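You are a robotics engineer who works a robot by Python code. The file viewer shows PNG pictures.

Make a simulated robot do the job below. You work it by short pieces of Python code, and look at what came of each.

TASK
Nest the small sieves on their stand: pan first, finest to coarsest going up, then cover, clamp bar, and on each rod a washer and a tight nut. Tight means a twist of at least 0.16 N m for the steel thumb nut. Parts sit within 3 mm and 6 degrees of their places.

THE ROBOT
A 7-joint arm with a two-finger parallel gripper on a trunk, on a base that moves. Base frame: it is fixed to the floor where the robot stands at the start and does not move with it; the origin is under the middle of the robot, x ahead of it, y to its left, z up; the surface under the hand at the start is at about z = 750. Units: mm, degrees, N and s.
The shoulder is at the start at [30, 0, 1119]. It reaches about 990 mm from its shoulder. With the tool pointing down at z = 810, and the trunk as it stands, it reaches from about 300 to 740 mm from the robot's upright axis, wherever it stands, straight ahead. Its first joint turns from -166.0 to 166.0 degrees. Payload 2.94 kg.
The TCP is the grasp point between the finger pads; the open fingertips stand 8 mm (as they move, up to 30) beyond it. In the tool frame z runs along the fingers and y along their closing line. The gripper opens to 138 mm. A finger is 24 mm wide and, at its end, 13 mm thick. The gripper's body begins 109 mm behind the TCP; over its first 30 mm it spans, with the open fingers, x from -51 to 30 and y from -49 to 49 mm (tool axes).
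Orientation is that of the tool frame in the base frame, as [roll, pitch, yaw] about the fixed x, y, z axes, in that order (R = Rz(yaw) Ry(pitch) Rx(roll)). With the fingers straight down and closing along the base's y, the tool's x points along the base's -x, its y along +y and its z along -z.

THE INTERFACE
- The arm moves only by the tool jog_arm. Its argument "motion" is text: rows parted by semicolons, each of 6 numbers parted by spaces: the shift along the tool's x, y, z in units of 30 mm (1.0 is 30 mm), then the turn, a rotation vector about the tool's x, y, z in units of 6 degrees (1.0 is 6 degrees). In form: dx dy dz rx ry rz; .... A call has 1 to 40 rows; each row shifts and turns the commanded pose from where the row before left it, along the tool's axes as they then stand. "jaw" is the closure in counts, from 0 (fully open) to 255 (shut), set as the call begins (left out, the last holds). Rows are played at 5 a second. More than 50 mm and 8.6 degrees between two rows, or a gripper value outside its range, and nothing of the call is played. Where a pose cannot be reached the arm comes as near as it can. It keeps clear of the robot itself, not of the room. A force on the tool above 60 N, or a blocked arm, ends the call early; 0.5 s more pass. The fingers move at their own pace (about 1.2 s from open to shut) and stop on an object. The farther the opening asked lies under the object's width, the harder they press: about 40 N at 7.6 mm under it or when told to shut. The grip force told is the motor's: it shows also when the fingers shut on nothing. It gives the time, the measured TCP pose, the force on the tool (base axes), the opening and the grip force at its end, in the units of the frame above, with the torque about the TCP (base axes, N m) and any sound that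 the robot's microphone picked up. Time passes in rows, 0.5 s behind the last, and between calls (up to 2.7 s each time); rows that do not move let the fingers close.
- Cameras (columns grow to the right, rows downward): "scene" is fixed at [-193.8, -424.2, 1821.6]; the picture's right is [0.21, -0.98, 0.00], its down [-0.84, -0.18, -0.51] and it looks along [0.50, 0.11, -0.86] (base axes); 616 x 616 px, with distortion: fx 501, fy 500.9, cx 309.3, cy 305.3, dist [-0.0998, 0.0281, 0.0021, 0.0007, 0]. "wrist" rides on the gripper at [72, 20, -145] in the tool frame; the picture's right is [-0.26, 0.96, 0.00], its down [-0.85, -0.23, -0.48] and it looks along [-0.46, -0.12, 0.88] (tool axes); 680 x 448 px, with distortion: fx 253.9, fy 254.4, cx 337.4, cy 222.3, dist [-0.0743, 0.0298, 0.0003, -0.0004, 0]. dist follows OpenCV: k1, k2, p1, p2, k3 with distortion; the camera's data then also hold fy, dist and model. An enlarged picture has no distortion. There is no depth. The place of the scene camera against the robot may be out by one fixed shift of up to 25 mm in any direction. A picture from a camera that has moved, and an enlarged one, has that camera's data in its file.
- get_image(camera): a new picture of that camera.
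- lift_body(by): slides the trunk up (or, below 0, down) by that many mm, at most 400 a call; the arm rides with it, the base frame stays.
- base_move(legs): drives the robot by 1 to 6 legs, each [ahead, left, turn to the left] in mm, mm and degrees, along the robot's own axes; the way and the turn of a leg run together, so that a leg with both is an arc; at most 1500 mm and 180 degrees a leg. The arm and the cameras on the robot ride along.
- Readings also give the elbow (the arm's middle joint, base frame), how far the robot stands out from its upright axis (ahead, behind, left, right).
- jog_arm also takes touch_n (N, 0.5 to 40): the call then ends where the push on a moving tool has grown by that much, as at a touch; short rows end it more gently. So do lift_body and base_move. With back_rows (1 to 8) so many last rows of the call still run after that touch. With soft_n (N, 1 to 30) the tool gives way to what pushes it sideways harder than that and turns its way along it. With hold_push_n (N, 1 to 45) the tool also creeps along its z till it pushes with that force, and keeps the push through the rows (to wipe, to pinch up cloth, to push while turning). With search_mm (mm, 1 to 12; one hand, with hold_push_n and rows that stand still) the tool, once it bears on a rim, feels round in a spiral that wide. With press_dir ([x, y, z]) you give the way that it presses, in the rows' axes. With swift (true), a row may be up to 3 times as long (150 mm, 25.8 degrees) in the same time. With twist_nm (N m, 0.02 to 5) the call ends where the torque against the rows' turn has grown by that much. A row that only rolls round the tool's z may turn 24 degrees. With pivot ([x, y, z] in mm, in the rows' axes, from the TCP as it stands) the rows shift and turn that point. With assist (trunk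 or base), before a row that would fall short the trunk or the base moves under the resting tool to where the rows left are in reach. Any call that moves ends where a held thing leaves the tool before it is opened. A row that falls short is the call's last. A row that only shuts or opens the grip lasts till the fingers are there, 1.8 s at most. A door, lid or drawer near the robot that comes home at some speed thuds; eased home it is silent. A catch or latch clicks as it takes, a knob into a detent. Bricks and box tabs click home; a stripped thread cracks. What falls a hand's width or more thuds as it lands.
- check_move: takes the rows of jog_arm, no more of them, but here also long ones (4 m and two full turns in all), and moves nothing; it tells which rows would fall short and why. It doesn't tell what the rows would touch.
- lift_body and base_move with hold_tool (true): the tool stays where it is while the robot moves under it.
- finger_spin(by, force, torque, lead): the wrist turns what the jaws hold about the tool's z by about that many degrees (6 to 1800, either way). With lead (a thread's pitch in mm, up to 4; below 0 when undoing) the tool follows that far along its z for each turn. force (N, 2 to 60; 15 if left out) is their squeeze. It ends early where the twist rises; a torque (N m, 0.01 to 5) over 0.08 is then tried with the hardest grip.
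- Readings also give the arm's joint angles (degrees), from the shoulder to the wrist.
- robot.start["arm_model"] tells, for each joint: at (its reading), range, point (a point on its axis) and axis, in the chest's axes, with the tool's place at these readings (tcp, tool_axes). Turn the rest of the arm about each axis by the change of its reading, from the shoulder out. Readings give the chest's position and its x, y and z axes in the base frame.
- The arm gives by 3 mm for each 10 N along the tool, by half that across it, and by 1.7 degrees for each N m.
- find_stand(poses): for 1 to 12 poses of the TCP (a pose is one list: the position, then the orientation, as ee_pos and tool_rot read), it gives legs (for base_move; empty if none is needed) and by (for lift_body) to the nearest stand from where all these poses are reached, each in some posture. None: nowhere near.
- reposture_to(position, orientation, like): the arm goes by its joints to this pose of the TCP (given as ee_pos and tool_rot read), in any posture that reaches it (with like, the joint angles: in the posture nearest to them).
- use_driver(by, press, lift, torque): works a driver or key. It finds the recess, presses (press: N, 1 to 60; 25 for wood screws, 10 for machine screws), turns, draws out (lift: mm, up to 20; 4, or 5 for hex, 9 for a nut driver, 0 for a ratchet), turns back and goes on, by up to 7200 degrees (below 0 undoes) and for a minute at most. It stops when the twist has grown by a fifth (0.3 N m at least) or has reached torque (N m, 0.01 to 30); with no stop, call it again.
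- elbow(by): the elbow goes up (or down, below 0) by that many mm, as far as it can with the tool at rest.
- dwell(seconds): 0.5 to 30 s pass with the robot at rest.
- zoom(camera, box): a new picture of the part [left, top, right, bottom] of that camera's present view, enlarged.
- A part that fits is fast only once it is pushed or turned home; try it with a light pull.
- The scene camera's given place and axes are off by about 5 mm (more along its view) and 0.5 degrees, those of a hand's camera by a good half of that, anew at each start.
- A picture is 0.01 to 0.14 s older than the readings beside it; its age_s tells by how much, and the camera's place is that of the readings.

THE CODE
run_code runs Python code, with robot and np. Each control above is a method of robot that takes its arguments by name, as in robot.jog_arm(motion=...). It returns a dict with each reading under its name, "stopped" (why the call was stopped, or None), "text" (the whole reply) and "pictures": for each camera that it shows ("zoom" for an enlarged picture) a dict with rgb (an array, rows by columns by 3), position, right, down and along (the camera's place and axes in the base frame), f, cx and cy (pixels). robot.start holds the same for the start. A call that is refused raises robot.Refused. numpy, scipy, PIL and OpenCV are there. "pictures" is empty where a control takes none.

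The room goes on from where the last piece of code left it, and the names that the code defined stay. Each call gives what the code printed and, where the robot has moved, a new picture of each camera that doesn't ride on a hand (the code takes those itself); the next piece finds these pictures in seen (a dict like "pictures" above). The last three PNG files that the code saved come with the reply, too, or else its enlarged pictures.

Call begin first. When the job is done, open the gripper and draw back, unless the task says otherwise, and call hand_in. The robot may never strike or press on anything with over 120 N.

Request:
begin()

```text
The code runs in /workdir/runs/start0.
t: 0.0
ee_pos: [471.2, 32.5, 1033.7]
tool_rot: [180.0, 0.0, 180.0]
ft_force: [0.6, 0.7, 0.9]
torque: [0.0, 0.02, 0.0]
gripper_width: 138.2
grip_force: 0.0
joint angles: [-18.7, 15.5, -16.9, 106.5, 5.2, 58.8, -0.4]
elbow: [154.8, 32.6, 1454.8]
trunk travel left (down, up): [-339.0, 114.0]
robot x, y, heading: [-0.3, 1.2, -0.0]
stands out: [522.0, 283.0, 283.0, 283.0]
chest position: [1.6, -0.2, 1119.6]
chest axes: [[1.0, 0.0, 0.0], [0.0, 1.0, 0.0], [0.0, 0.0, 1.0]]
at 0 s; pictures: scene
```

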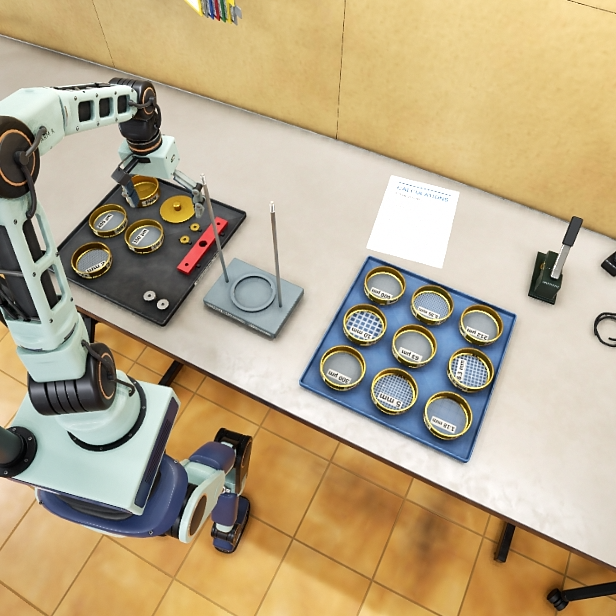

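```python
import numpy as np, cv2, json
from PIL import Image
def save(p,name):
    Image.fromarray(p['rgb']).save(name)
print({k:v for k,v in robot.start.items() if k not in('pictures','text')})
r=robot.zoom(camera='scene',box=[50,150,270,370]); save(r['pictures']['zoom'],'a.png')
print(r['text']); print({k:v for k,v in r['pictures']['zoom'].items() if k!='rgb'}, r['pictures']['zoom']['rgb'].shape)
r=robot.zoom(camera='scene',box=[290,240,530,480]); save(r['pictures']['zoom'],'b.png')
r=robot.get_image(camera='wrist'); save(r['pictures']['wrist'],'c.png')
print({k:v for k,v in r['pictures']['wrist'].items() if k!='rgb'})
```

```text
{'stopped': None, 't': 0.0, 'ee_pos': [471.2, 32.5, 1033.7], 'tool_rot': [180.0, 0.0, 180.0], 'ft_force': [0.6, 0.7, 0.9], 'torque': [0.0, 0.02, 0.0], 'gripper_width': 138.2, 'grip_force': 0.0, 'joint angles': [-18.7, 15.5, -16.9, 106.5, 5.2, 58.8, -0.4], 'elbow': [154.8, 32.6, 1454.8], 'trunk travel left (down, up)': [-339.0, 114.0], 'robot x, y, heading': [-0.3, 1.2, -0.0], 'stands out': [522.0, 283.0, 283.0, 283.0], 'chest position': [1.6, -0.2, 1119.6], 'chest axes': [[1.0, 0.0, 0.0], [0.0, 1.0, 0.0], [0.0, 0.0, 1.0]], 'arm_model': {'at': [-18.65, 15.46, -16.92, 106.47, 5.24, 58.79, -0.39], 'range': [[-164.0, 164.0], [-84.0, 118.0], [-147.0, 147.0], [2.0, 147.0], [-164.0, 164.0], [-115.0, 115.0], [-172.0, 172.0]], 'point': [[30.0, 0.0, -140.0], [30.0, 0.0, 0.0], [57.3, 9.2, 104.1], [154.0, 31.3, 338.3], [267.5, 33.7, 309.4], [471.1, 32.3, 186.2], [471.1, 32.3, 116.2]], 'axis': [[0.0, 0.0, -1.0], [-0.3198, 0.9475, 0.0], [0.2526, 0.0852, 0.9638], [-0.0401, 0.9962, -0.0776], [0.8555, -0.0059, -0.5178], [0.0072, 1.0, 0.0005], [0.0004, 0.0005, -1.0]], 'slides': [False, False, False, False, False, False, False], 'tcp': [471.2, 32.4, -85.8], 'tool_axes':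 [[-1.0, 0.0005, -0.0004], [0.0005, 1.0, 0.0005], [0.0004, 0.0005, -1.0]]}}
2.68 times; it has an f, cx and cy of its own
{'position': array([-193.8, -424.2, 1821.6]), 'right': array([ 0.2085, -0.978 ,  0.    ]), 'down': array([-0.8395, -0.1789, -0.5131]), 'along': array([ 0.5019,  0.107 , -0.8583]), 'f': 1341.8, 'cx': 721.5, 'cy': 435.8, 'age_s': 0.083} (616, 616, 3)
{'position': array([ 398.3,   52.7, 1177.8]), 'right': array([0.2621, 0.9651, 0.001 ]), 'down': array([ 0.8474, -0.2307,  0.4783]), 'along': array([ 0.4618, -0.1244, -0.8782]), 'f': 253.9, 'cx': 337.4, 'cy': 222.3, 'fy': 254.4, 'dist': array([-0.0743,  0.0298,  0.0003, -0.0004,  0.    ]), 'model': 'radial', 'age_s': 0.076}
at 0 s; pictures: a.png, b.png, c.png
```

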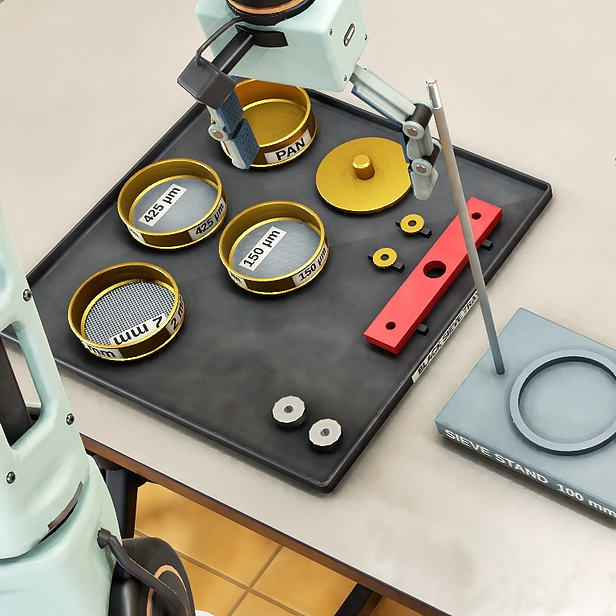

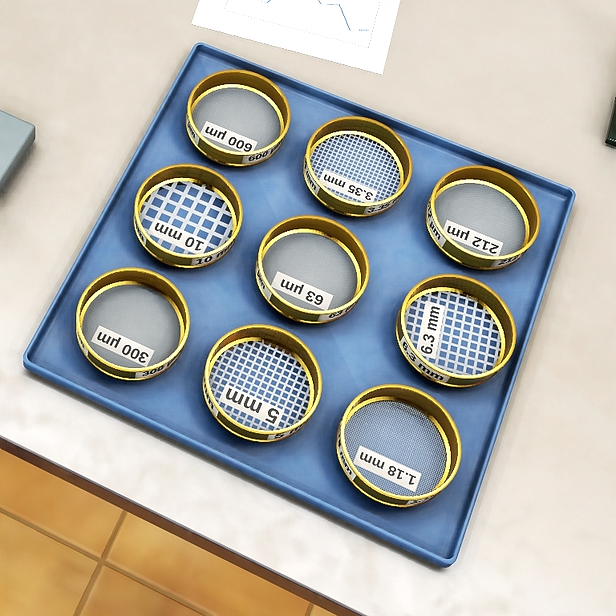

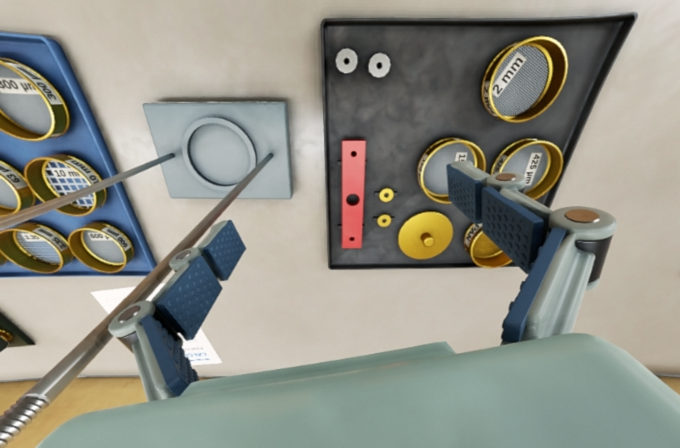

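```python
r=robot.zoom(camera='scene',box=[180,160,330,350]); save(r['pictures']['zoom'],'a.png')
r=robot.zoom(camera='scene',box=[355,165,475,285]); save(r['pictures']['zoom'],'b.png')
r=robot.zoom(camera='scene',box=[135,185,255,305]); save(r['pictures']['zoom'],'c.png')
```

```text
at 0 s; pictures: a.png, b.png, c.png
```

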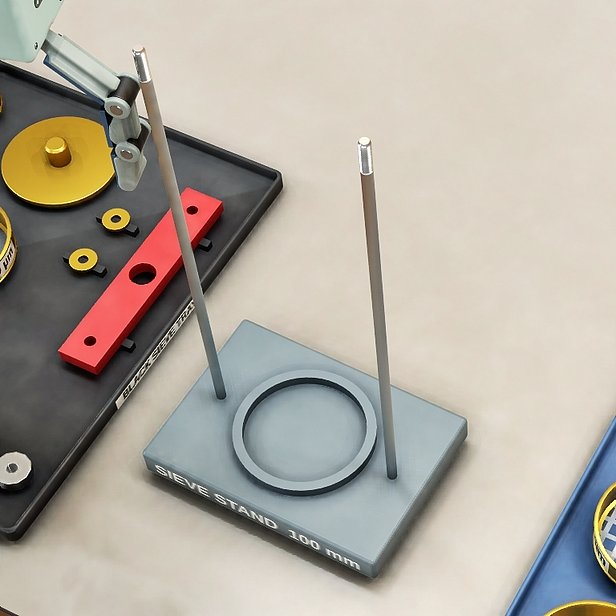

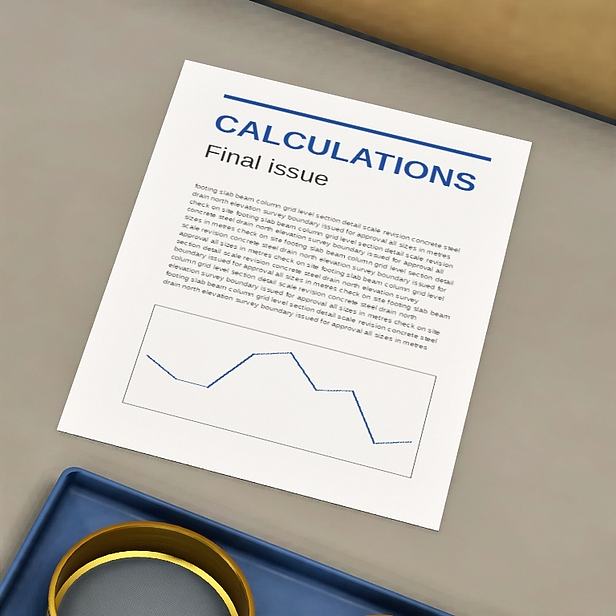

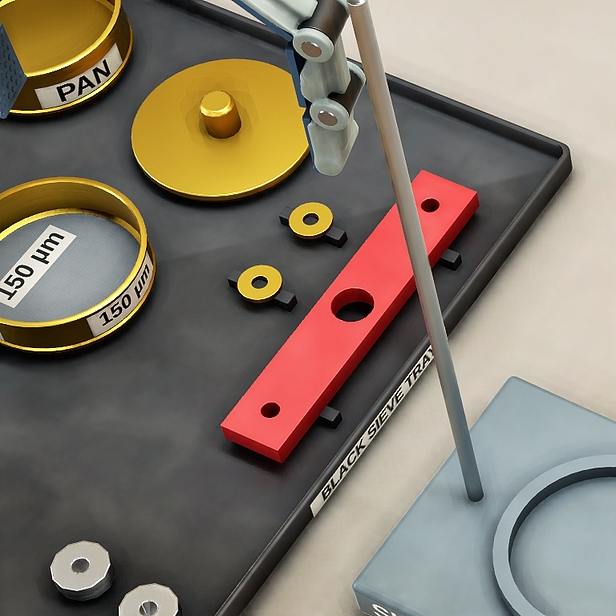

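```python
from scipy.spatial.transform import Rotation as Rot
from scipy.optimize import least_squares
def Kof(p):
    return np.array([[p['f'],0,p['cx']],[0,p.get('fy',p['f']),p['cy']],[0,0,1.]]), np.array(p.get('dist',np.zeros(5)),float)
def Rof(p):
    R=np.array([p['right'],p['down'],p['along']],float).T
    U,_,Vt=np.linalg.svd(R); return U@Vt
def rays(p,uv):
    K,d=Kof(p); uv=np.array(uv,float).reshape(-1,1,2)
    n=cv2.undistortPointsIter(uv,K,d,None,None,(cv2.TERM_CRITERIA_COUNT|cv2.TERM_CRITERIA_EPS,50,1e-9)).reshape(-1,2)
    v=np.c_[n,np.ones(len(n))]@Rof(p).T
    return v/np.linalg.norm(v,axis=1)[:,None]
def onz(p,uv,z):
    v=rays(p,uv); o=np.array(p['position'],float)
    return (o+v*((z-o[2])/v[:,2])[:,None]).squeeze()
def proj(p,X):
    K,d=Kof(p); X=np.array(X,float).reshape(-1,3)
    Xc=(X-np.array(p['position']))@Rof(p)
    return cv2.projectPoints(Xc,np.zeros(3),np.zeros(3),K,d)[0].reshape(-1,2).squeeze()
def tri(obs):
    A=np.zeros((3,3));b=np.zeros(3)
    for p,uv in obs:
        v=rays(p,uv)[0];M=np.eye(3)-np.outer(v,v);A+=M;b+=M@np.array(p['position'])
    X=np.linalg.solve(A,b)
    return X,[np.round(proj(p,X)-uv,1) for p,uv in obs]
S=robot.get_image(camera='scene')['pictures']['scene']
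W0=robot.get_image(camera='wrist')['pictures']['wrist']
Z1=robot.zoom(camera='scene',box=[180,160,330,350])['pictures']['zoom']
Z2=robot.zoom(camera='scene',box=[50,150,270,370])['pictures']['zoom']
Z3=robot.zoom(camera='scene',box=[290,240,530,480])['pictures']['zoom']
np.set_printoptions(precision=1,suppress=True)
print('rod base L',tri([(Z1,(221,397)),(W0,(271,155))]))
print('rod base R',tri([(Z1,(392,476)),(W0,(173,155))]))
print('nut',tri([(Z2,(288,409)),(W0,(379,65))]),tri([(Z2,(325,432)),(W0,(346,61))]))
for uv,top in (((221,397),(139,49)),((392,476),(365,141))):
    b=onz(Z1,uv,770); 
    zs=np.arange(900,1200,1.); e=[np.linalg.norm(onz(Z1,top,z)[:2]-b[:2]) for z in zs]
    print(b,zs[np.argmin(e)],min(e))
print('150',onz(Z2,[(219,243),(328,243)],780))
print('63',onz(Z3,[(256,262),(369,262)],780))
print('5',onz(Z3,[(203,378),(322,378)],780))
```

```text
rod base L (array([461. , -74.9, 757.3]), [array([ 7.1, -7.2]), array([ 1.4, -4.8])])
rod base R (array([ 413.5, -227.6,  767.5]), [array([ 7.2, -9.1]), array([ 1. , -5.4])])
nut (array([385.7, 122.8, 733. ]), [array([ 0.6, -0.1]), array([ 0.3, -0.3])]) (array([367.3,  76.2, 737.2]), [array([ 1.8, -0.5]), array([ 0.7, -1. ])])
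[445.4 -75.6 770. ] 1139.0 3.935896936082127
[ 403.1 -224.6  770. ] 1141.0 3.1495471843546174
150 [[528.9 238.2 780. ]
 [551.4 132.8 780. ]]
63 [[ 355.3 -503.6  780. ]
 [ 377.2 -606.1  780. ]]
5 [[ 232.2 -472.3  780. ]
 [ 254.  -574.8  780. ]]
at 0 s; pictures: 010_zoom.png, 011_zoom.png, 012_zoom.png
```

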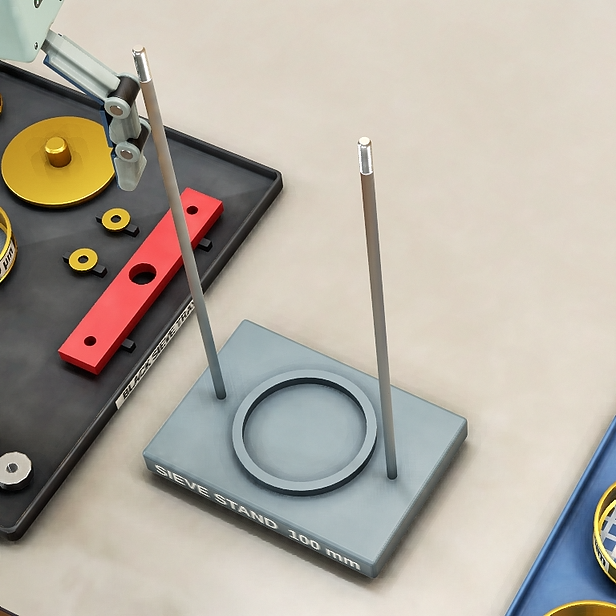

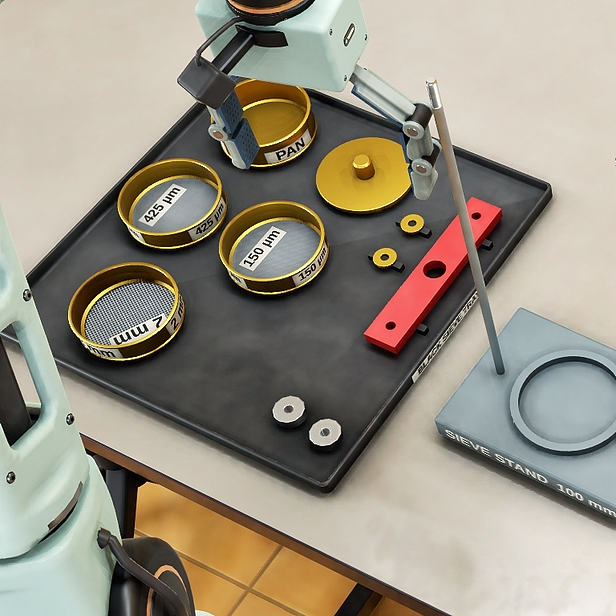

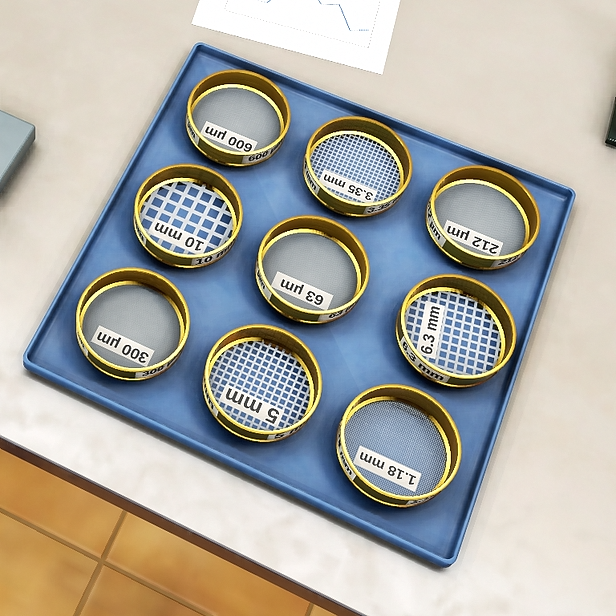

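```python
ST={'r':robot.start}
def upd(r):
    if 'ee_pos' in r: ST['r']=r
    return r
def P(): return np.array(ST['r']['ee_pos'],float)
def RM(): return Rot.from_euler('xyz',ST['r']['tool_rot'],degrees=True).as_matrix()
def Rdown(yaw):
    # yaw=0: tool x along -x, y along +y
    return Rot.from_euler('z',yaw,degrees=True).as_matrix()@np.diag([-1.,1,-1])
def yawof(R=None):
    R=RM() if R is None else R
    return np.degrees(np.arctan2(-R[0,1],R[1,1]))
def mkrows(p0,R0,way,step=40,astep=8):
    rows=[];p=np.array(p0,float);R=R0
    for q,Rq in way:
        q=np.array(q,float); Rq=R if Rq is None else Rq
        rv=Rot.from_matrix(R.T@Rq).as_rotvec()
        n=max(1,int(np.ceil(max(np.linalg.norm(q-p)/step,np.degrees(np.linalg.norm(rv))/astep)-1e-6)))
        d=(q-p)/n
        for i in range(n):
            rows.append(np.r_[R.T@d/30,np.degrees(rv/n)/6])
            R=R@Rot.from_rotvec(rv/n).as_matrix()
        p=q
    return rows
def rtxt(rows): return '; '.join(' '.join('%.5f'%x for x in r) for r in rows)
def show(r=None,tag=''):
    r=ST['r'] if r is None else r
    print(tag,'t',r['t'],'pos',r['ee_pos'],'rot',r['tool_rot'],'F',r['ft_force'],'T',r['torque'],'w',r['gripper_width'],'g',r['grip_force'],'stop',r['stopped'])
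def jog(rows,**k):
    r=upd(robot.jog_arm(motion=rtxt(rows),**k)); return r
def check(way,step=40):
    return robot.check_move(motion=rtxt(mkrows(P(),RM(),way,step=400,astep=90)))['text']
def go(way,step=40,astep=8,hold=0,**k):
    rows=mkrows(P(),RM(),way,step,astep)+[np.zeros(6)]*hold
    while rows:
        r=jog(rows[:40],**k); rows=rows[40:]
        if r['stopped']: print('STOPPED',r['stopped']); break
    return r
def wr(): return robot.get_image(camera='wrist')['pictures']['wrist']
def zm(cam,box): return robot.zoom(camera=cam,box=[int(round(b)) for b in box])['pictures']['zoom']
w=[((471,80,1034),None),((471,80,1230),None)]
print(check(w))
r=go(w); print(r['text']); print(r.keys())
W1=wr(); save(W1,'a.png')
```

```text
every row is in reach
t: 2.0
ee_pos: [469.0, 79.0, 1230.5]
tool_rot: [180.0, 0.0, 180.0]
ft_force: [0.2, 0.6, 0.7]
torque: [-0.01, -0.02, 0.03]
gripper_width: 138.2
grip_force: 0.2
joint angles: [-22.2, 10.3, -14.5, 79.8, 2.6, 90.1, 8.0]
elbow: [124.0, 29.5, 1466.8]
joints allow a turn about the tool's z of: [170.0, -180.0]
trunk travel left (down, up): [-339.0, 114.0]
robot x, y, heading: [-0.3, 1.2, -0.0]
stands out: [520.0, 283.0, 283.0, 283.0]
chest position: [1.7, -0.2, 1119.6]
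chest axes: [[1.0, 0.0, -0.0001], [0.0, 1.0, 0.0], [0.0001, 0.0, 1.0]]
dict_keys(['stopped', 'text', 't', 'ee_pos', 'tool_rot', 'ft_force', 'torque', 'gripper_width', 'grip_force', 'joint angles', 'elbow', "joints allow a turn about the tool's z of", 'trunk travel left (down, up)', 'robot x, y, heading', 'stands out', 'chest position', 'chest axes', 'pictures'])
at 2 s; pictures: scene, a.png
```

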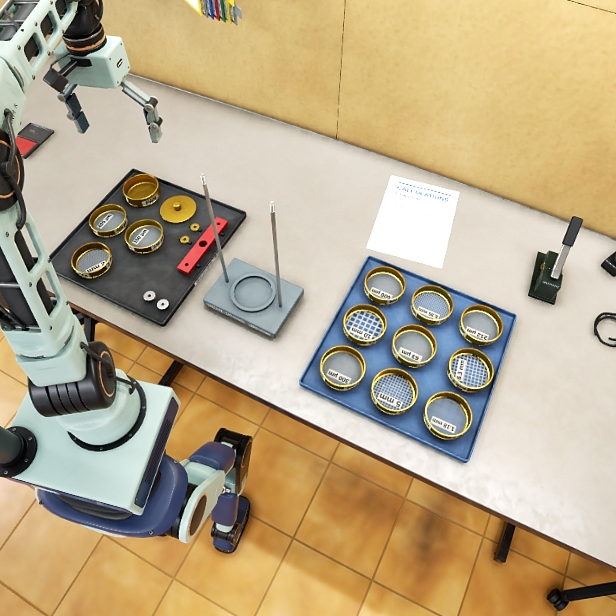

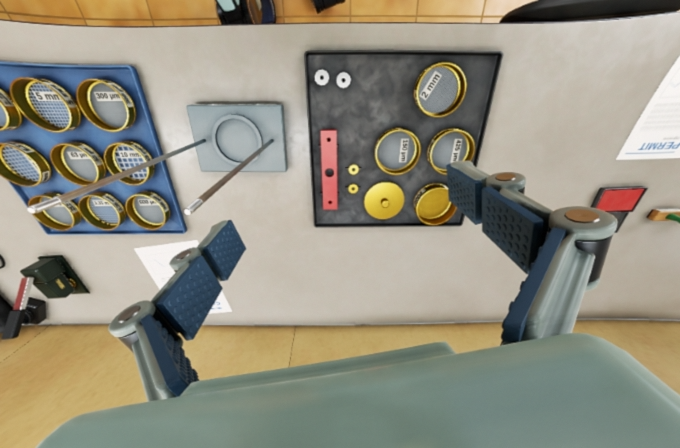

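```python
save(zm('scene',[20,0,190,170]),'a.png')
Za=zm('wrist',[300,40,510,240]); save(Za,'b.png'); print(Za['rgb'].shape)
Zb=zm('wrist',[10,90,300,240]); save(Zb,'c.png'); print(Zb['rgb'].shape)
print(onz(S,[(80,312),(560,535)],750), onz(S,[(100,55),(560,210)],750))
```

```text
(449, 680, 3)
(449, 680, 3)
[[ 293.4  272.   750. ]
 [  10.6 -898.1  750. ]] [[1350.5  716.7  750. ]
 [ 901.  -934.9  750. ]]
at 2 s; pictures: a.png, b.png, c.png
```

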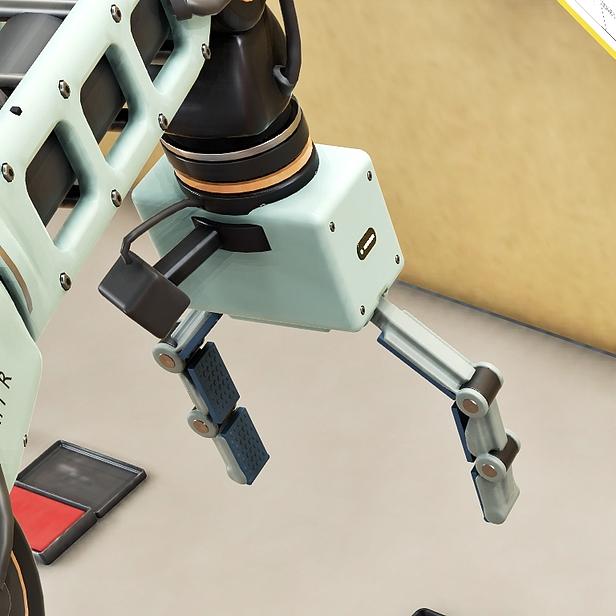

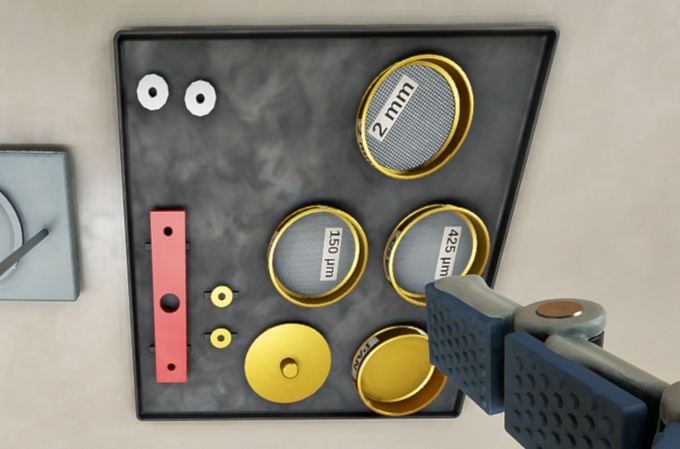

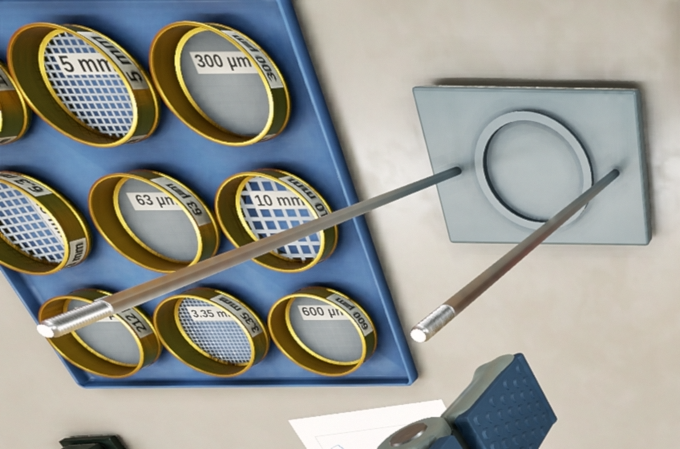

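```python
feat0={'nutA':(152,92),'nutB':(200,98),'barN':(168,231),'barM':(170,302),'barF':(171,367),'wA':(222,296),'wB':(221,337),'cover':(288,364),'s150':(319,254),'s2':(416,116),'s425':(440,253),'pan':(403,372)}
F0={k:onz(Za,v,765 if k[0] not in 'sp' else 783) for k,v in feat0.items()}
for k,v in F0.items(): print(k,v)
def goto(p,R=None,via=(),n=2,tol=0.4,**k):
    R=RM() if R is None else R
    r=go(list(via)+[(p,R)],hold=1,**k)
    for i in range(n):
        if r['stopped']: break
        e=np.linalg.norm(P()-np.array(p)); a=np.degrees(np.linalg.norm(Rot.from_matrix(RM().T@R).as_rotvec()))
        if e<tol and a<0.2: break
        r=go([(p,R)],hold=1)
    return r
r=goto((520,130,1000),Rdown(0),via=[((500,130,1230),None)]); show()
W2=wr(); save(W2,'a.png')
Zc=zm('wrist',[150,50,390,210]); save(Zc,'b.png')
```

```text
nutA [371.7  70.3 765. ]
nutB [388.8 113.8 765. ]
barN [500.4  49.  765. ]
barM [576.7  29.2 765. ]
barF [655.3   7.8 765. ]
wA [585.6  88.5 765. ]
wB [633.6  75.7 765. ]
cover [689.  146.2 765. ]
s150 [562.7 199.5 783. ]
s2 [457.9 308.7 783. ]
s425 [595.8 324.4 783. ]
pan [726.8 275.  783. ]
 t 5.1 pos [517.9, 130.1, 999.9] rot [180.0, 0.1, 180.0] F [-0.5, 0.0, 0.7] T [0.06, 0.0, 0.01] w 138.2 g 0.1 stop None
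at 5 s; pictures: scene, a.png, b.png
```

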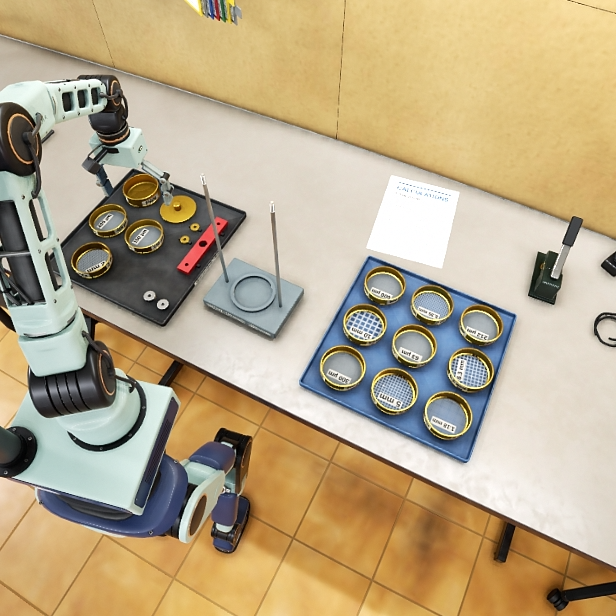

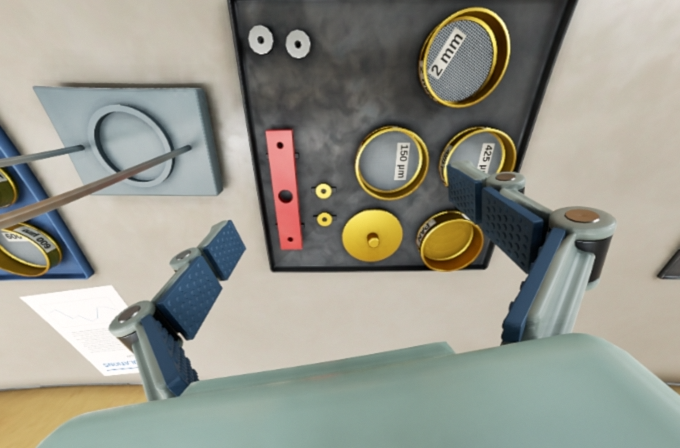

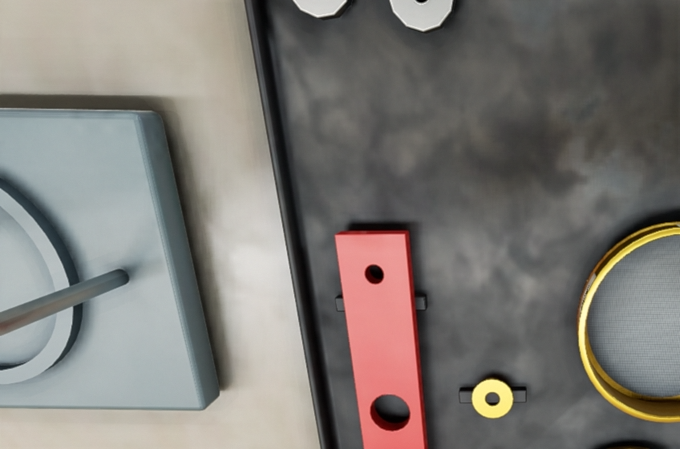

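```python
def step(d,hold=0,**k):
    return go([(P()+np.array(d,float),None)],hold=hold,**k)
for d,h in (((0,0,0),0),((0,0,0),3),((2,0,0),0),((2,0,0),3),((5,0,0),3),((-5,0,0),3),((0,2,0),3),((0,0,2),3),((0,0,0),3)):
    p=P(); r=step(d,hold=h); print(d,h,P()-p,P(),r['tool_rot'],r['chest position'],r['robot x, y, heading'])
```

```text
(0, 0, 0) 0 [ 0.1  0.1 -0.1] [518.  130.2 999.8] [180.0, 0.0, 180.0] [1.6, -0.2, 1119.6] [-0.3, 1.2, -0.0]
(0, 0, 0) 3 [ 0.  -0.1 -0.1] [518.  130.1 999.7] [180.0, 0.0, 180.0] [1.6, -0.2, 1119.6] [-0.3, 1.2, -0.0]
(2, 0, 0) 0 [1.2 0.4 0.7] [ 519.2  130.5 1000.4] [180.0, 0.0, 180.0] [1.6, -0.2, 1119.6] [-0.3, 1.2, -0.0]
(2, 0, 0) 3 [ 3.7 -0.8 -1.3] [522.9 129.7 999.1] [180.0, 0.0, 180.0] [1.6, -0.2, 1119.6] [-0.3, 1.2, -0.0]
(5, 0, 0) 3 [5.7 0.6 0.6] [528.6 130.3 999.7] [180.0, 0.0, 180.0] [1.6, -0.2, 1119.6] [-0.3, 1.2, -0.0]
(-5, 0, 0) 3 [-5.2 -0.7  0.6] [ 523.4  129.6 1000.3] [180.0, 0.0, 180.0] [1.6, -0.2, 1119.6] [-0.3, 1.2, -0.0]
(0, 2, 0) 3 [-0.7  1.7 -0.5] [522.7 131.3 999.8] [180.0, 0.0, 180.0] [1.6, -0.2, 1119.6] [-0.3, 1.2, -0.0]
(0, 0, 2) 3 [ 0.  -0.5  1.4] [ 522.7  130.8 1001.2] [180.0, 0.0, 180.0] [1.6, -0.2, 1119.6] [-0.3, 1.2, -0.0]
(0, 0, 0) 3 [-0.1  0.  -0.1] [ 522.6  130.8 1001.1] [180.0, 0.0, 180.0] [1.6, -0.2, 1119.6] [-0.3, 1.2, -0.0]
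at 12 s; pictures: scene
```

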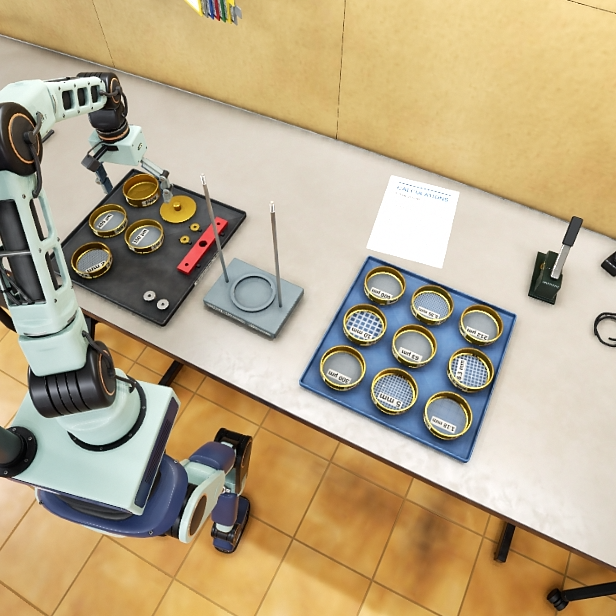

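```python
def zat(X,half=57,cam='wrist',p=None):
    p=p or (wr() if cam=='wrist' else S)
    u,v=proj(p,X)
    Wd,Hd=(680,448) if cam=='wrist' else (616,616)
    hh=half*Hd/Wd
    u=np.clip(u,half,Wd-half); v=np.clip(v,hh,Hd-hh)
    return zm(cam,[u-half,v-hh,u+half,v+hh])
def blob(p,X,kind,rad):
    # centroid of the filled blob next to the projection of X
    im=p['rgb'].astype(float); R_,G_,B_=im[...,0],im[...,1],im[...,2]
    if kind=='y': m=((R_+G_)/2-B_>55)&(G_>110)
    elif kind=='w': m=im.min(2)>150
    m=m.astype(np.uint8)
    cs,_=cv2.findContours(m,cv2.RETR_EXTERNAL,cv2.CHAIN_APPROX_NONE)
    uv=proj(p,X); dist=np.linalg.norm(X-p['position']); rp=rad*p['f']/dist
    best=None
    for c in cs:
        A=cv2.contourArea(c)
        if A<0.35*np.pi*rp**2 or A>3.5*np.pi*rp**2: continue
        M=cv2.moments(c); q=np.array([M['m10'],M['m01']])/M['m00']
        if best is None or np.linalg.norm(q-uv)<np.linalg.norm(best[0]-uv): best=(q,c[:,0,:])
    return best
log=[]
for d in ((0,0,0),(2,0,0),(2,0,0),(2,0,0),(0,2,0),(0,2,0),(-2,0,0),(-2,0,0),(-2,0,0),(0,-2,0),(0,-2,0),(0,0,0)):
    r=step(d,hold=2); z=zat(F0['wA']); q,c=blob(z,F0['wA'],'y',10)
    X=onz(z,q,762)
    print(d,P(),'cam',z['position'],'washer',np.round(X,2),'rel',np.round(X-z['position'],2))
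save(z,'a.png')
```

```text
(0, 0, 0) [ 522.6  130.8 1001.1] cam [ 450.5  150.9 1146.6] washer [585.5  87.5 762. ] rel [ 135.   -63.4 -384.6]
(2, 0, 0) [ 524.3  131.3 1003. ] cam [ 452.5  151.3 1146.7] washer [585.4  88.3 762. ] rel [ 132.9  -63.  -384.7]
(2, 0, 0) [ 527.1  131.4 1000.7] cam [ 455.4  151.2 1144.5] washer [585.3  89.  762. ] rel [ 129.9  -62.2 -382.5]
(2, 0, 0) [ 529.3  132.4 1000.2] cam [ 457.   152.1 1145.8] washer [585.1  89.  762. ] rel [ 128.1  -63.1 -383.8]
(0, 2, 0) [ 529.7  135.  1001.5] cam [ 456.   154.1 1146.1] washer [584.5  88.6 762. ] rel [ 128.5  -65.5 -384.1]
(0, 2, 0) [ 528.5  135.7 1001.5] cam [ 456.   156.1 1146.1] washer [584.7  88.6 762. ] rel [ 128.7  -67.5 -384.1]
(-2, 0, 0) [ 527.2  136.2 1001.5] cam [ 455.   155.4 1145.4] washer [585.5  88.8 762. ] rel [ 130.5  -66.6 -383.4]
(-2, 0, 0) [ 524.1  135.7 1001.9] cam [ 452.6  155.5 1146.7] washer [585.9  87.7 762. ] rel [ 133.3  -67.8 -384.7]
(-2, 0, 0) [ 522.9  135.6 1002.2] cam [ 451.1  154.8 1146.4] washer [585.   88.7 762. ] rel [ 133.9  -66.2 -384.4]
(0, -2, 0) [ 523.2  134.1 1002.5] cam [ 452.   154.2 1145.8] washer [584.8  89.1 762. ] rel [ 132.8  -65.1 -383.8]
(0, -2, 0) [ 523.5  132.6 1003.3] cam [ 452.   151.7 1148.6] washer [586.6  88.8 762. ] rel [ 134.6  -62.9 -386.6]
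(0, 0, 0) [ 523.6  132.7 1003.3] cam [ 452.1  151.8 1148.6] washer [586.6  88.8 762. ] rel [ 134.5  -63.  -386.6]
at 21 s; pictures: scene, a.png
```

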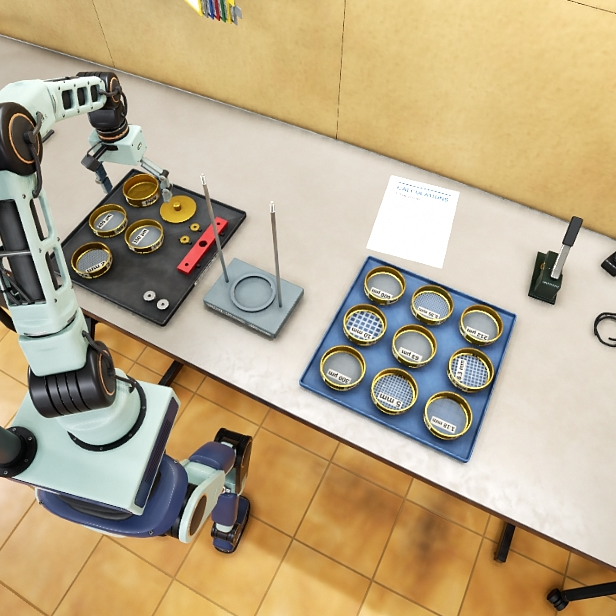

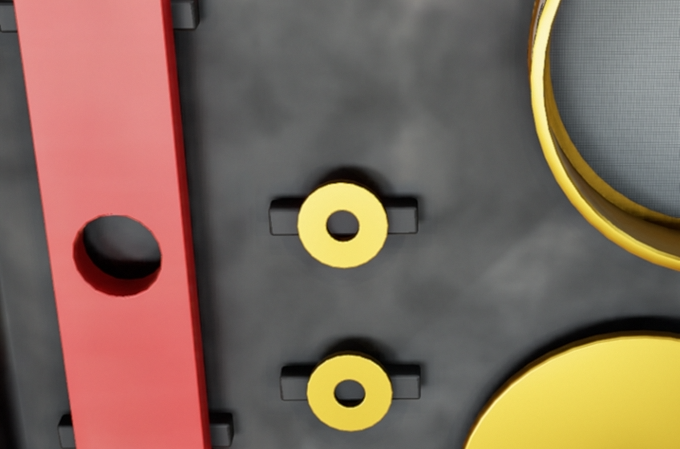

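```python
E={'p':np.array(ST['r']['ee_pos'],float),'R':Rdown(0),'v':0.4,'vr':0.01}
def Pm(): return np.array(ST['r']['ee_pos'],float)
def Rm(): return Rot.from_euler('xyz',ST['r']['tool_rot'],degrees=True).as_matrix()
def P(): return E['p'].copy()
def RM(): return E['R'].copy()
def reset_est():
    E['p']=Pm();E['R']=Rm();E['v']=0.4;E['vr']=0.005
def jog(rows,free=True,**k):
    r=upd(robot.jog_arm(motion=rtxt(rows),**k))
    p,R=P(),RM(); L=0;A=0
    for w in rows:
        w=np.array(w,float); p=p+R@w[:3]*30; R=R@Rot.from_rotvec(np.radians(w[3:]*6)).as_matrix(); L+=np.linalg.norm(w[:3])*30; A+=np.linalg.norm(w[3:])*6
    special=any(x in k for x in('soft_n','hold_push_n','search_mm','pivot','assist'))
    dr=Rot.from_matrix(R.T@Rm()).as_rotvec()
    if r['stopped'] or special or (free and (np.linalg.norm(p-Pm())>4 or np.degrees(np.linalg.norm(dr))>1)):
        if not(r['stopped'] or special): print('est reset; off by',Pm()-p,np.degrees(dr))
        reset_est()
    else:
        E['p'],E['R']=p,R
        if L>0.5 or A>0.5:
            E['v']+=0.005+(0.0008*L)**2+(0.002*A)**2; E['vr']+=0.0002+(0.0001*L)**2
            if free:
                g=E['v']/(E['v']+0.4); E['p']=p+g*(Pm()-p); E['v']*=1-g
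                g=E['vr']/(E['vr']+0.004); E['R']=R@Rot.from_rotvec(g*dr).as_matrix(); E['vr']*=1-g
    return r
def goto(p,R=None,via=(),hold=2,**k):
    return go(list(via)+[(p,R)],hold=hold,**k)
def tag(p):
    p['tp']=P();p['tR']=RM();p['mp']=Pm();p['mR']=Rm();p['raw']={k:np.array(p[k]) for k in('position','right','down','along')}
    if 'CAL' in globals(): fix(p)
    return p
def wr(): return tag(robot.get_image(camera='wrist')['pictures']['wrist'])
def zm(cam,box):
    p=robot.zoom(camera=cam,box=[int(round(b)) for b in box])['pictures']['zoom']
    return tag(p) if cam=='wrist' else p
OBS=[]
def collect():
    w=wr(); out=[]
    for k,kind,rad in (('wA','y',11),('wB','y',11),('nutA','w',14),('nutB','w',14)):
        u,v=proj(w,F0[k])
        if not(25<u<655 and 20<v<330): continue
        z=zat(F0[k],p=w); b=blob(z,F0[k],kind,rad)
        if b is None: continue
        X=onz(z,b[0],F0[k][2])
        if np.linalg.norm(X-F0[k])>14: continue
        OBS.append((k,z,b[0],b[1])); out.append((k,np.round(X,1)))
    print(P(),Pm()-P(),round(yawof(),1),out)
    return w
ims=[]
for p,y in (((520,130,1000),0),((560,110,900),0),((480,130,900),0),((480,150,900),-45),((500,150,950),-90),((500,150,950),-140)):
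    r=goto(p,Rdown(y)); ims.append(collect()['rgb'])
print(r['text'])
Image.fromarray(np.vstack([np.hstack(ims[:2]),np.hstack(ims[2:4]),np.hstack(ims[4:6])])).save('a.png')
```

```text
[519.4 130.5 999.2] [-0.6  0.5 -0.8] -0.0 [('wA', array([584.9,  89. , 765. ])), ('wB', array([634.1,  76.1, 765. ])), ('nutA', array([368.9,  71.1, 765. ])), ('nutB', array([386.1, 114.6, 765. ]))]
[559.3 109.6 899.4] [-1.4 -0.8 -1.2] -0.0 [('wA', array([583.9,  88.7, 765. ])), ('wB', array([633.3,  75.7, 765. ]))]
[480.4 130.4 900. ] [0.9 1.1 0.1] -0.0 [('wA', array([585.5,  90.7, 765. ])), ('wB', array([635.1,  77.8, 765. ])), ('nutA', array([368.4,  71.9, 765. ])), ('nutB', array([385.6, 115.9, 765. ]))]
[479.9 149.5 900. ] [-0.4 -1.7  0.1] -45.0 [('wA', array([586.8,  90.6, 765. ])), ('wB', array([636.4,  77.6, 765. ])), ('nutA', array([368.7,  71.1, 765. ])), ('nutB', array([386.1, 115.3, 765. ]))]
[500.2 149.9 949.9] [ 0.8 -0.2 -0.6] -90.0 [('wA', array([588.4,  90.6, 765. ])), ('wB', array([631.5,  77.8, 765. ])), ('nutA', array([371.4,  71.7, 765. ])), ('nutB', array([388.4, 115.4, 765. ]))]
[500.1 150.  950.1] [0.3 0.2 0.2] -140.0 [('wA', array([590.9,  87.7, 765. ])), ('wB', array([640.1,  74.9, 765. ])), ('nutA', array([372.7,  68.4, 765. ])), ('nutB', array([390. , 112.4, 765. ]))]
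t: 29.0
ee_pos: [500.4, 150.2, 950.3]
tool_rot: [179.9, -0.3, 40.1]
ft_force: [0.6, 0.0, -0.6]
mean force: [-0.35, -0.23, -0.05]
torque: [0.02, 0.01, 0.05]
gripper_width: 138.2
grip_force: 0.1
joint angles: [-51.2, 36.1, -45.2, 101.2, 30.6, 55.4, 133.7]
elbow: [193.7, 165.0, 1394.8]
joints allow a turn about the tool's z of: [60.0, -360.0]
trunk travel left (down, up): [-339.0, 114.0]
robot x, y, heading: [-0.3, 1.2, -0.0]
stands out: [590.0, 283.0, 283.0, 283.0]
chest position: [1.6, -0.2, 1119.3]
chest axes: [[1.0, 0.0, 0.0], [0.0, 1.0, 0.0], [0.0, 0.0, 1.0]]
at 29 s; pictures: scene, a.png
```

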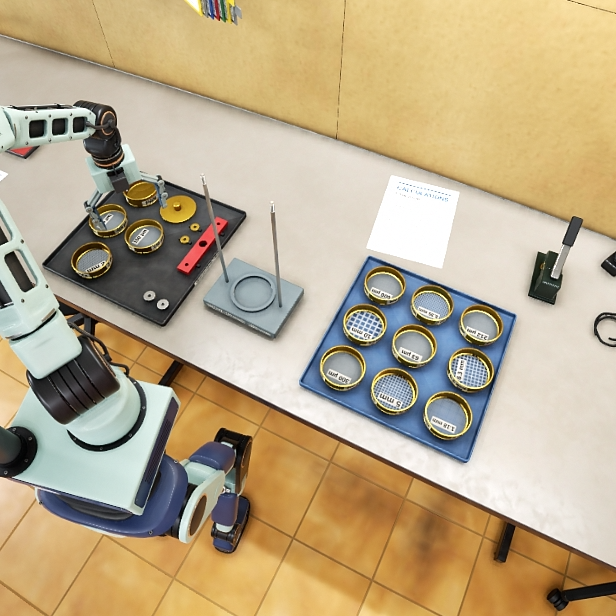

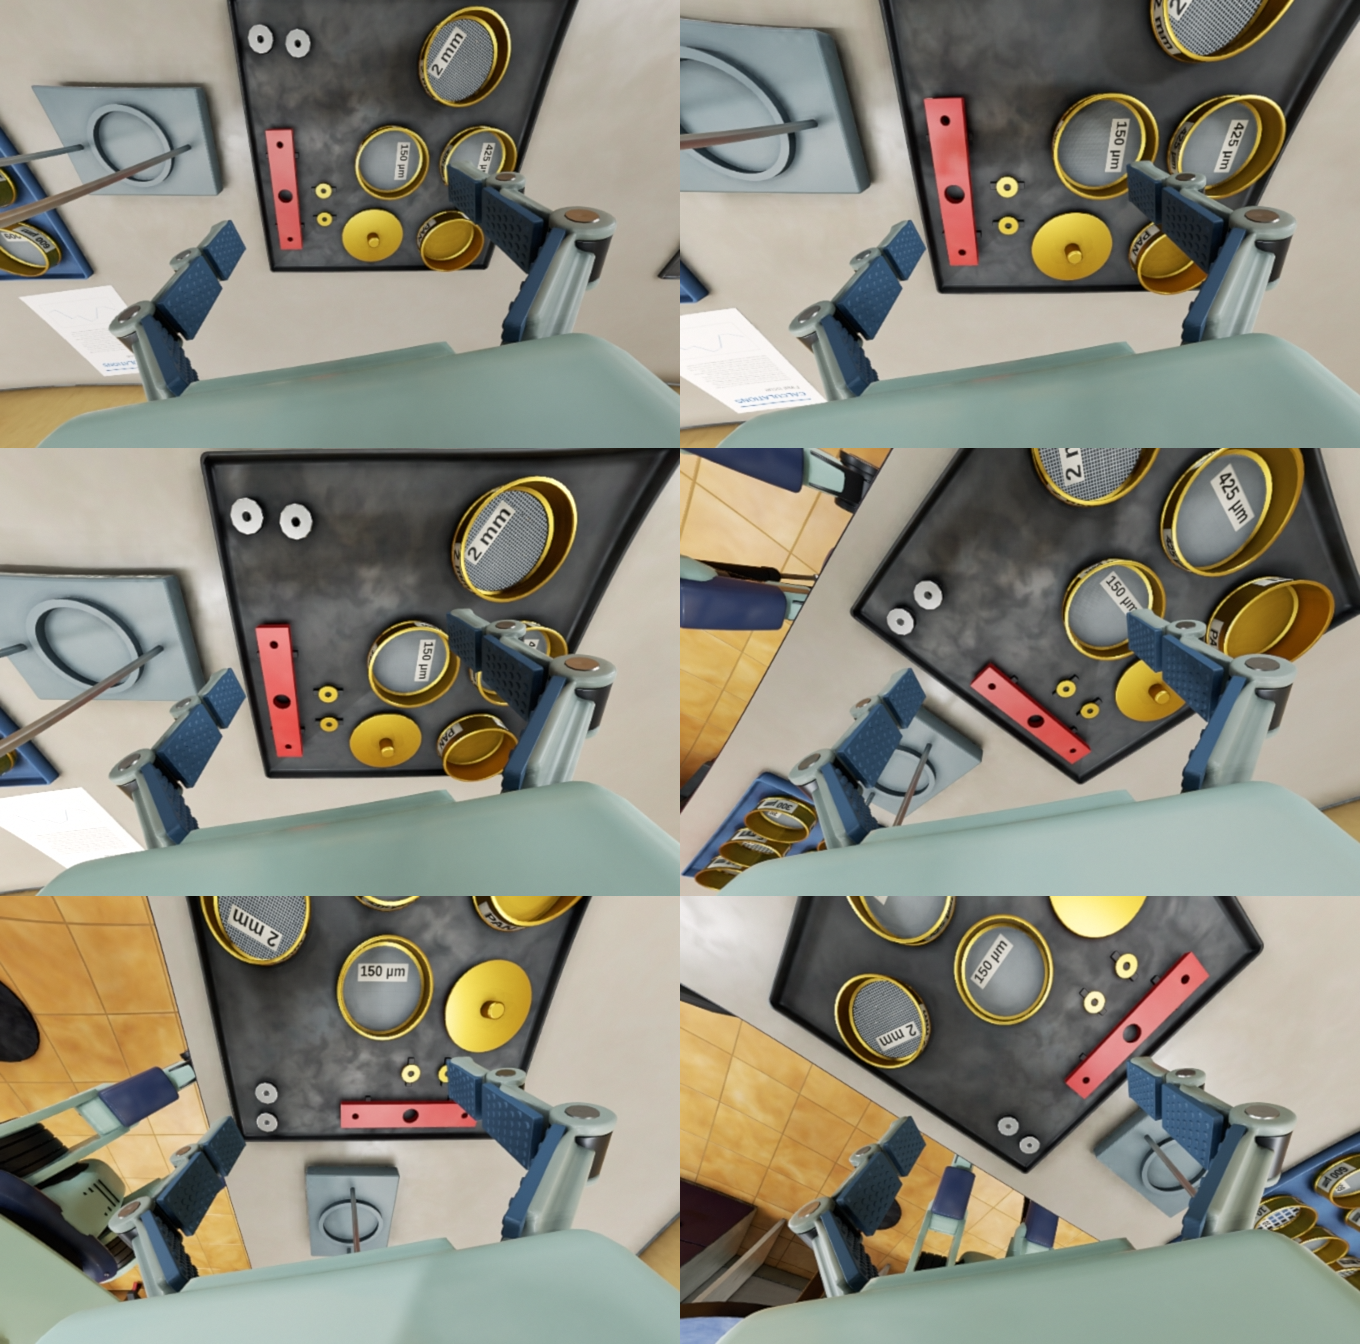

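```python
OBS=[o for i,o in enumerate(OBS) if not(o[0]=='wB' and abs(yawof(o[1]['tR'])+90)<2)]
ims=[]
for p,y in (((560,130,870),-100),((560,130,850),-20),((570,110,850),30),((520,140,880),70),((520,140,950),110),((500,140,900),150),((400,130,850),60),((400,130,840),0),((400,130,840),-60)):
    r=goto(p,Rdown(y)); ims.append(cv2.resize(collect()['rgb'],None,fx=.66,fy=.66))
print(r['text'])
Image.fromarray(np.vstack([np.hstack(ims[:3]),np.hstack(ims[3:6]),np.hstack(ims[6:9])])).save('a.png')
```

```text
[559.8 129.9 869.7] [-1.  -0.2 -1.2] -100.0 [('wA', array([589.7,  90.9, 765. ])), ('wB', array([639. ,  77.9, 765. ])), ('nutB', array([390.1, 124.7, 765. ]))]
[560.1 130.2 850.1] [0.4 0.8 0.5] -20.0 [('wA', array([584.4,  89.8, 765. ])), ('wB', array([634.2,  76.7, 765. ])), ('nutA', array([367.3,  70.1, 765. ]))]
[570.  110.1 849.9] [-0.2  0.6 -0.2] 30.0 [('wA', array([582.2,  88.1, 765. ])), ('wB', array([631.9,  75.3, 765. ]))]
[519.9 140.2 880.3] [-0.3  1.   1.2] 70.0 [('wA', array([585.4,  86.3, 765. ])), ('wB', array([635.1,  73.2, 765. ])), ('nutB', array([383.9, 112.7, 765. ]))]
[519.8 140.  950. ] [-0.7 -0.  -0.2] 110.0 [('wA', array([589.1,  85.6, 765. ])), ('wB', array([638.3,  72.7, 765. ])), ('nutA', array([371.8,  68. , 765. ])), ('nutB', array([389. , 111.8, 765. ]))]
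[499.8 140.1 899.6] [-0.8  0.3 -1.8] 150.1 [('wA', array([589.7,  85.3, 765. ])), ('nutB', array([388.4, 111.6, 765. ]))]
[400.  130.2 850.3] [-0.1  0.6  1.1] 59.9 [('wB', array([638.2,  67.8, 765. ])), ('nutA', array([371.4,  68.3, 765. ])), ('nutB', array([388.8, 112.6, 765. ]))]
[399.9 130.  840. ] [-0.4 -0.2  0.2] 0.0 [('wA', array([588.7,  89.5, 765. ])), ('nutA', array([370.7,  70.6, 765. ])), ('nutB', array([388.4, 115.1, 765. ]))]
[400.  129.9 839.9] [ 0.  -0.4 -0.6] -60.1 [('wA', array([590.8,  88.7, 765. ])), ('wB', array([635. ,  72.1, 765. ])), ('nutA', array([373.9,  70.2, 765. ])), ('nutB', array([391.5, 114.7, 765. ]))]
t: 47.3
ee_pos: [400.0, 129.5, 839.3]
tool_rot: [179.9, -0.1, 119.7]
ft_force: [0.1, -0.5, 0.9]
mean force: [0.15, 0.07, 0.03]
torque: [-0.03, -0.02, 0.01]
gripper_width: 138.2
grip_force: 0.0
joint angles: [-40.5, 32.7, -24.4, 124.3, 28.3, 28.3, 54.6]
elbow: [206.6, 133.9, 1404.3]
joints allow a turn about the tool's z of: [150.0, -310.0]
trunk travel left (down, up): [-339.0, 114.0]
robot x, y, heading: [-0.3, 1.2, -0.0]
stands out: [484.0, 283.0, 283.0, 283.0]
chest position: [1.6, -0.2, 1119.3]
chest axes: [[1.0, 0.0, 0.0], [0.0, 1.0, 0.0], [0.0, 0.0, 1.0]]
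at 47 s; pictures: scene, a.png
```

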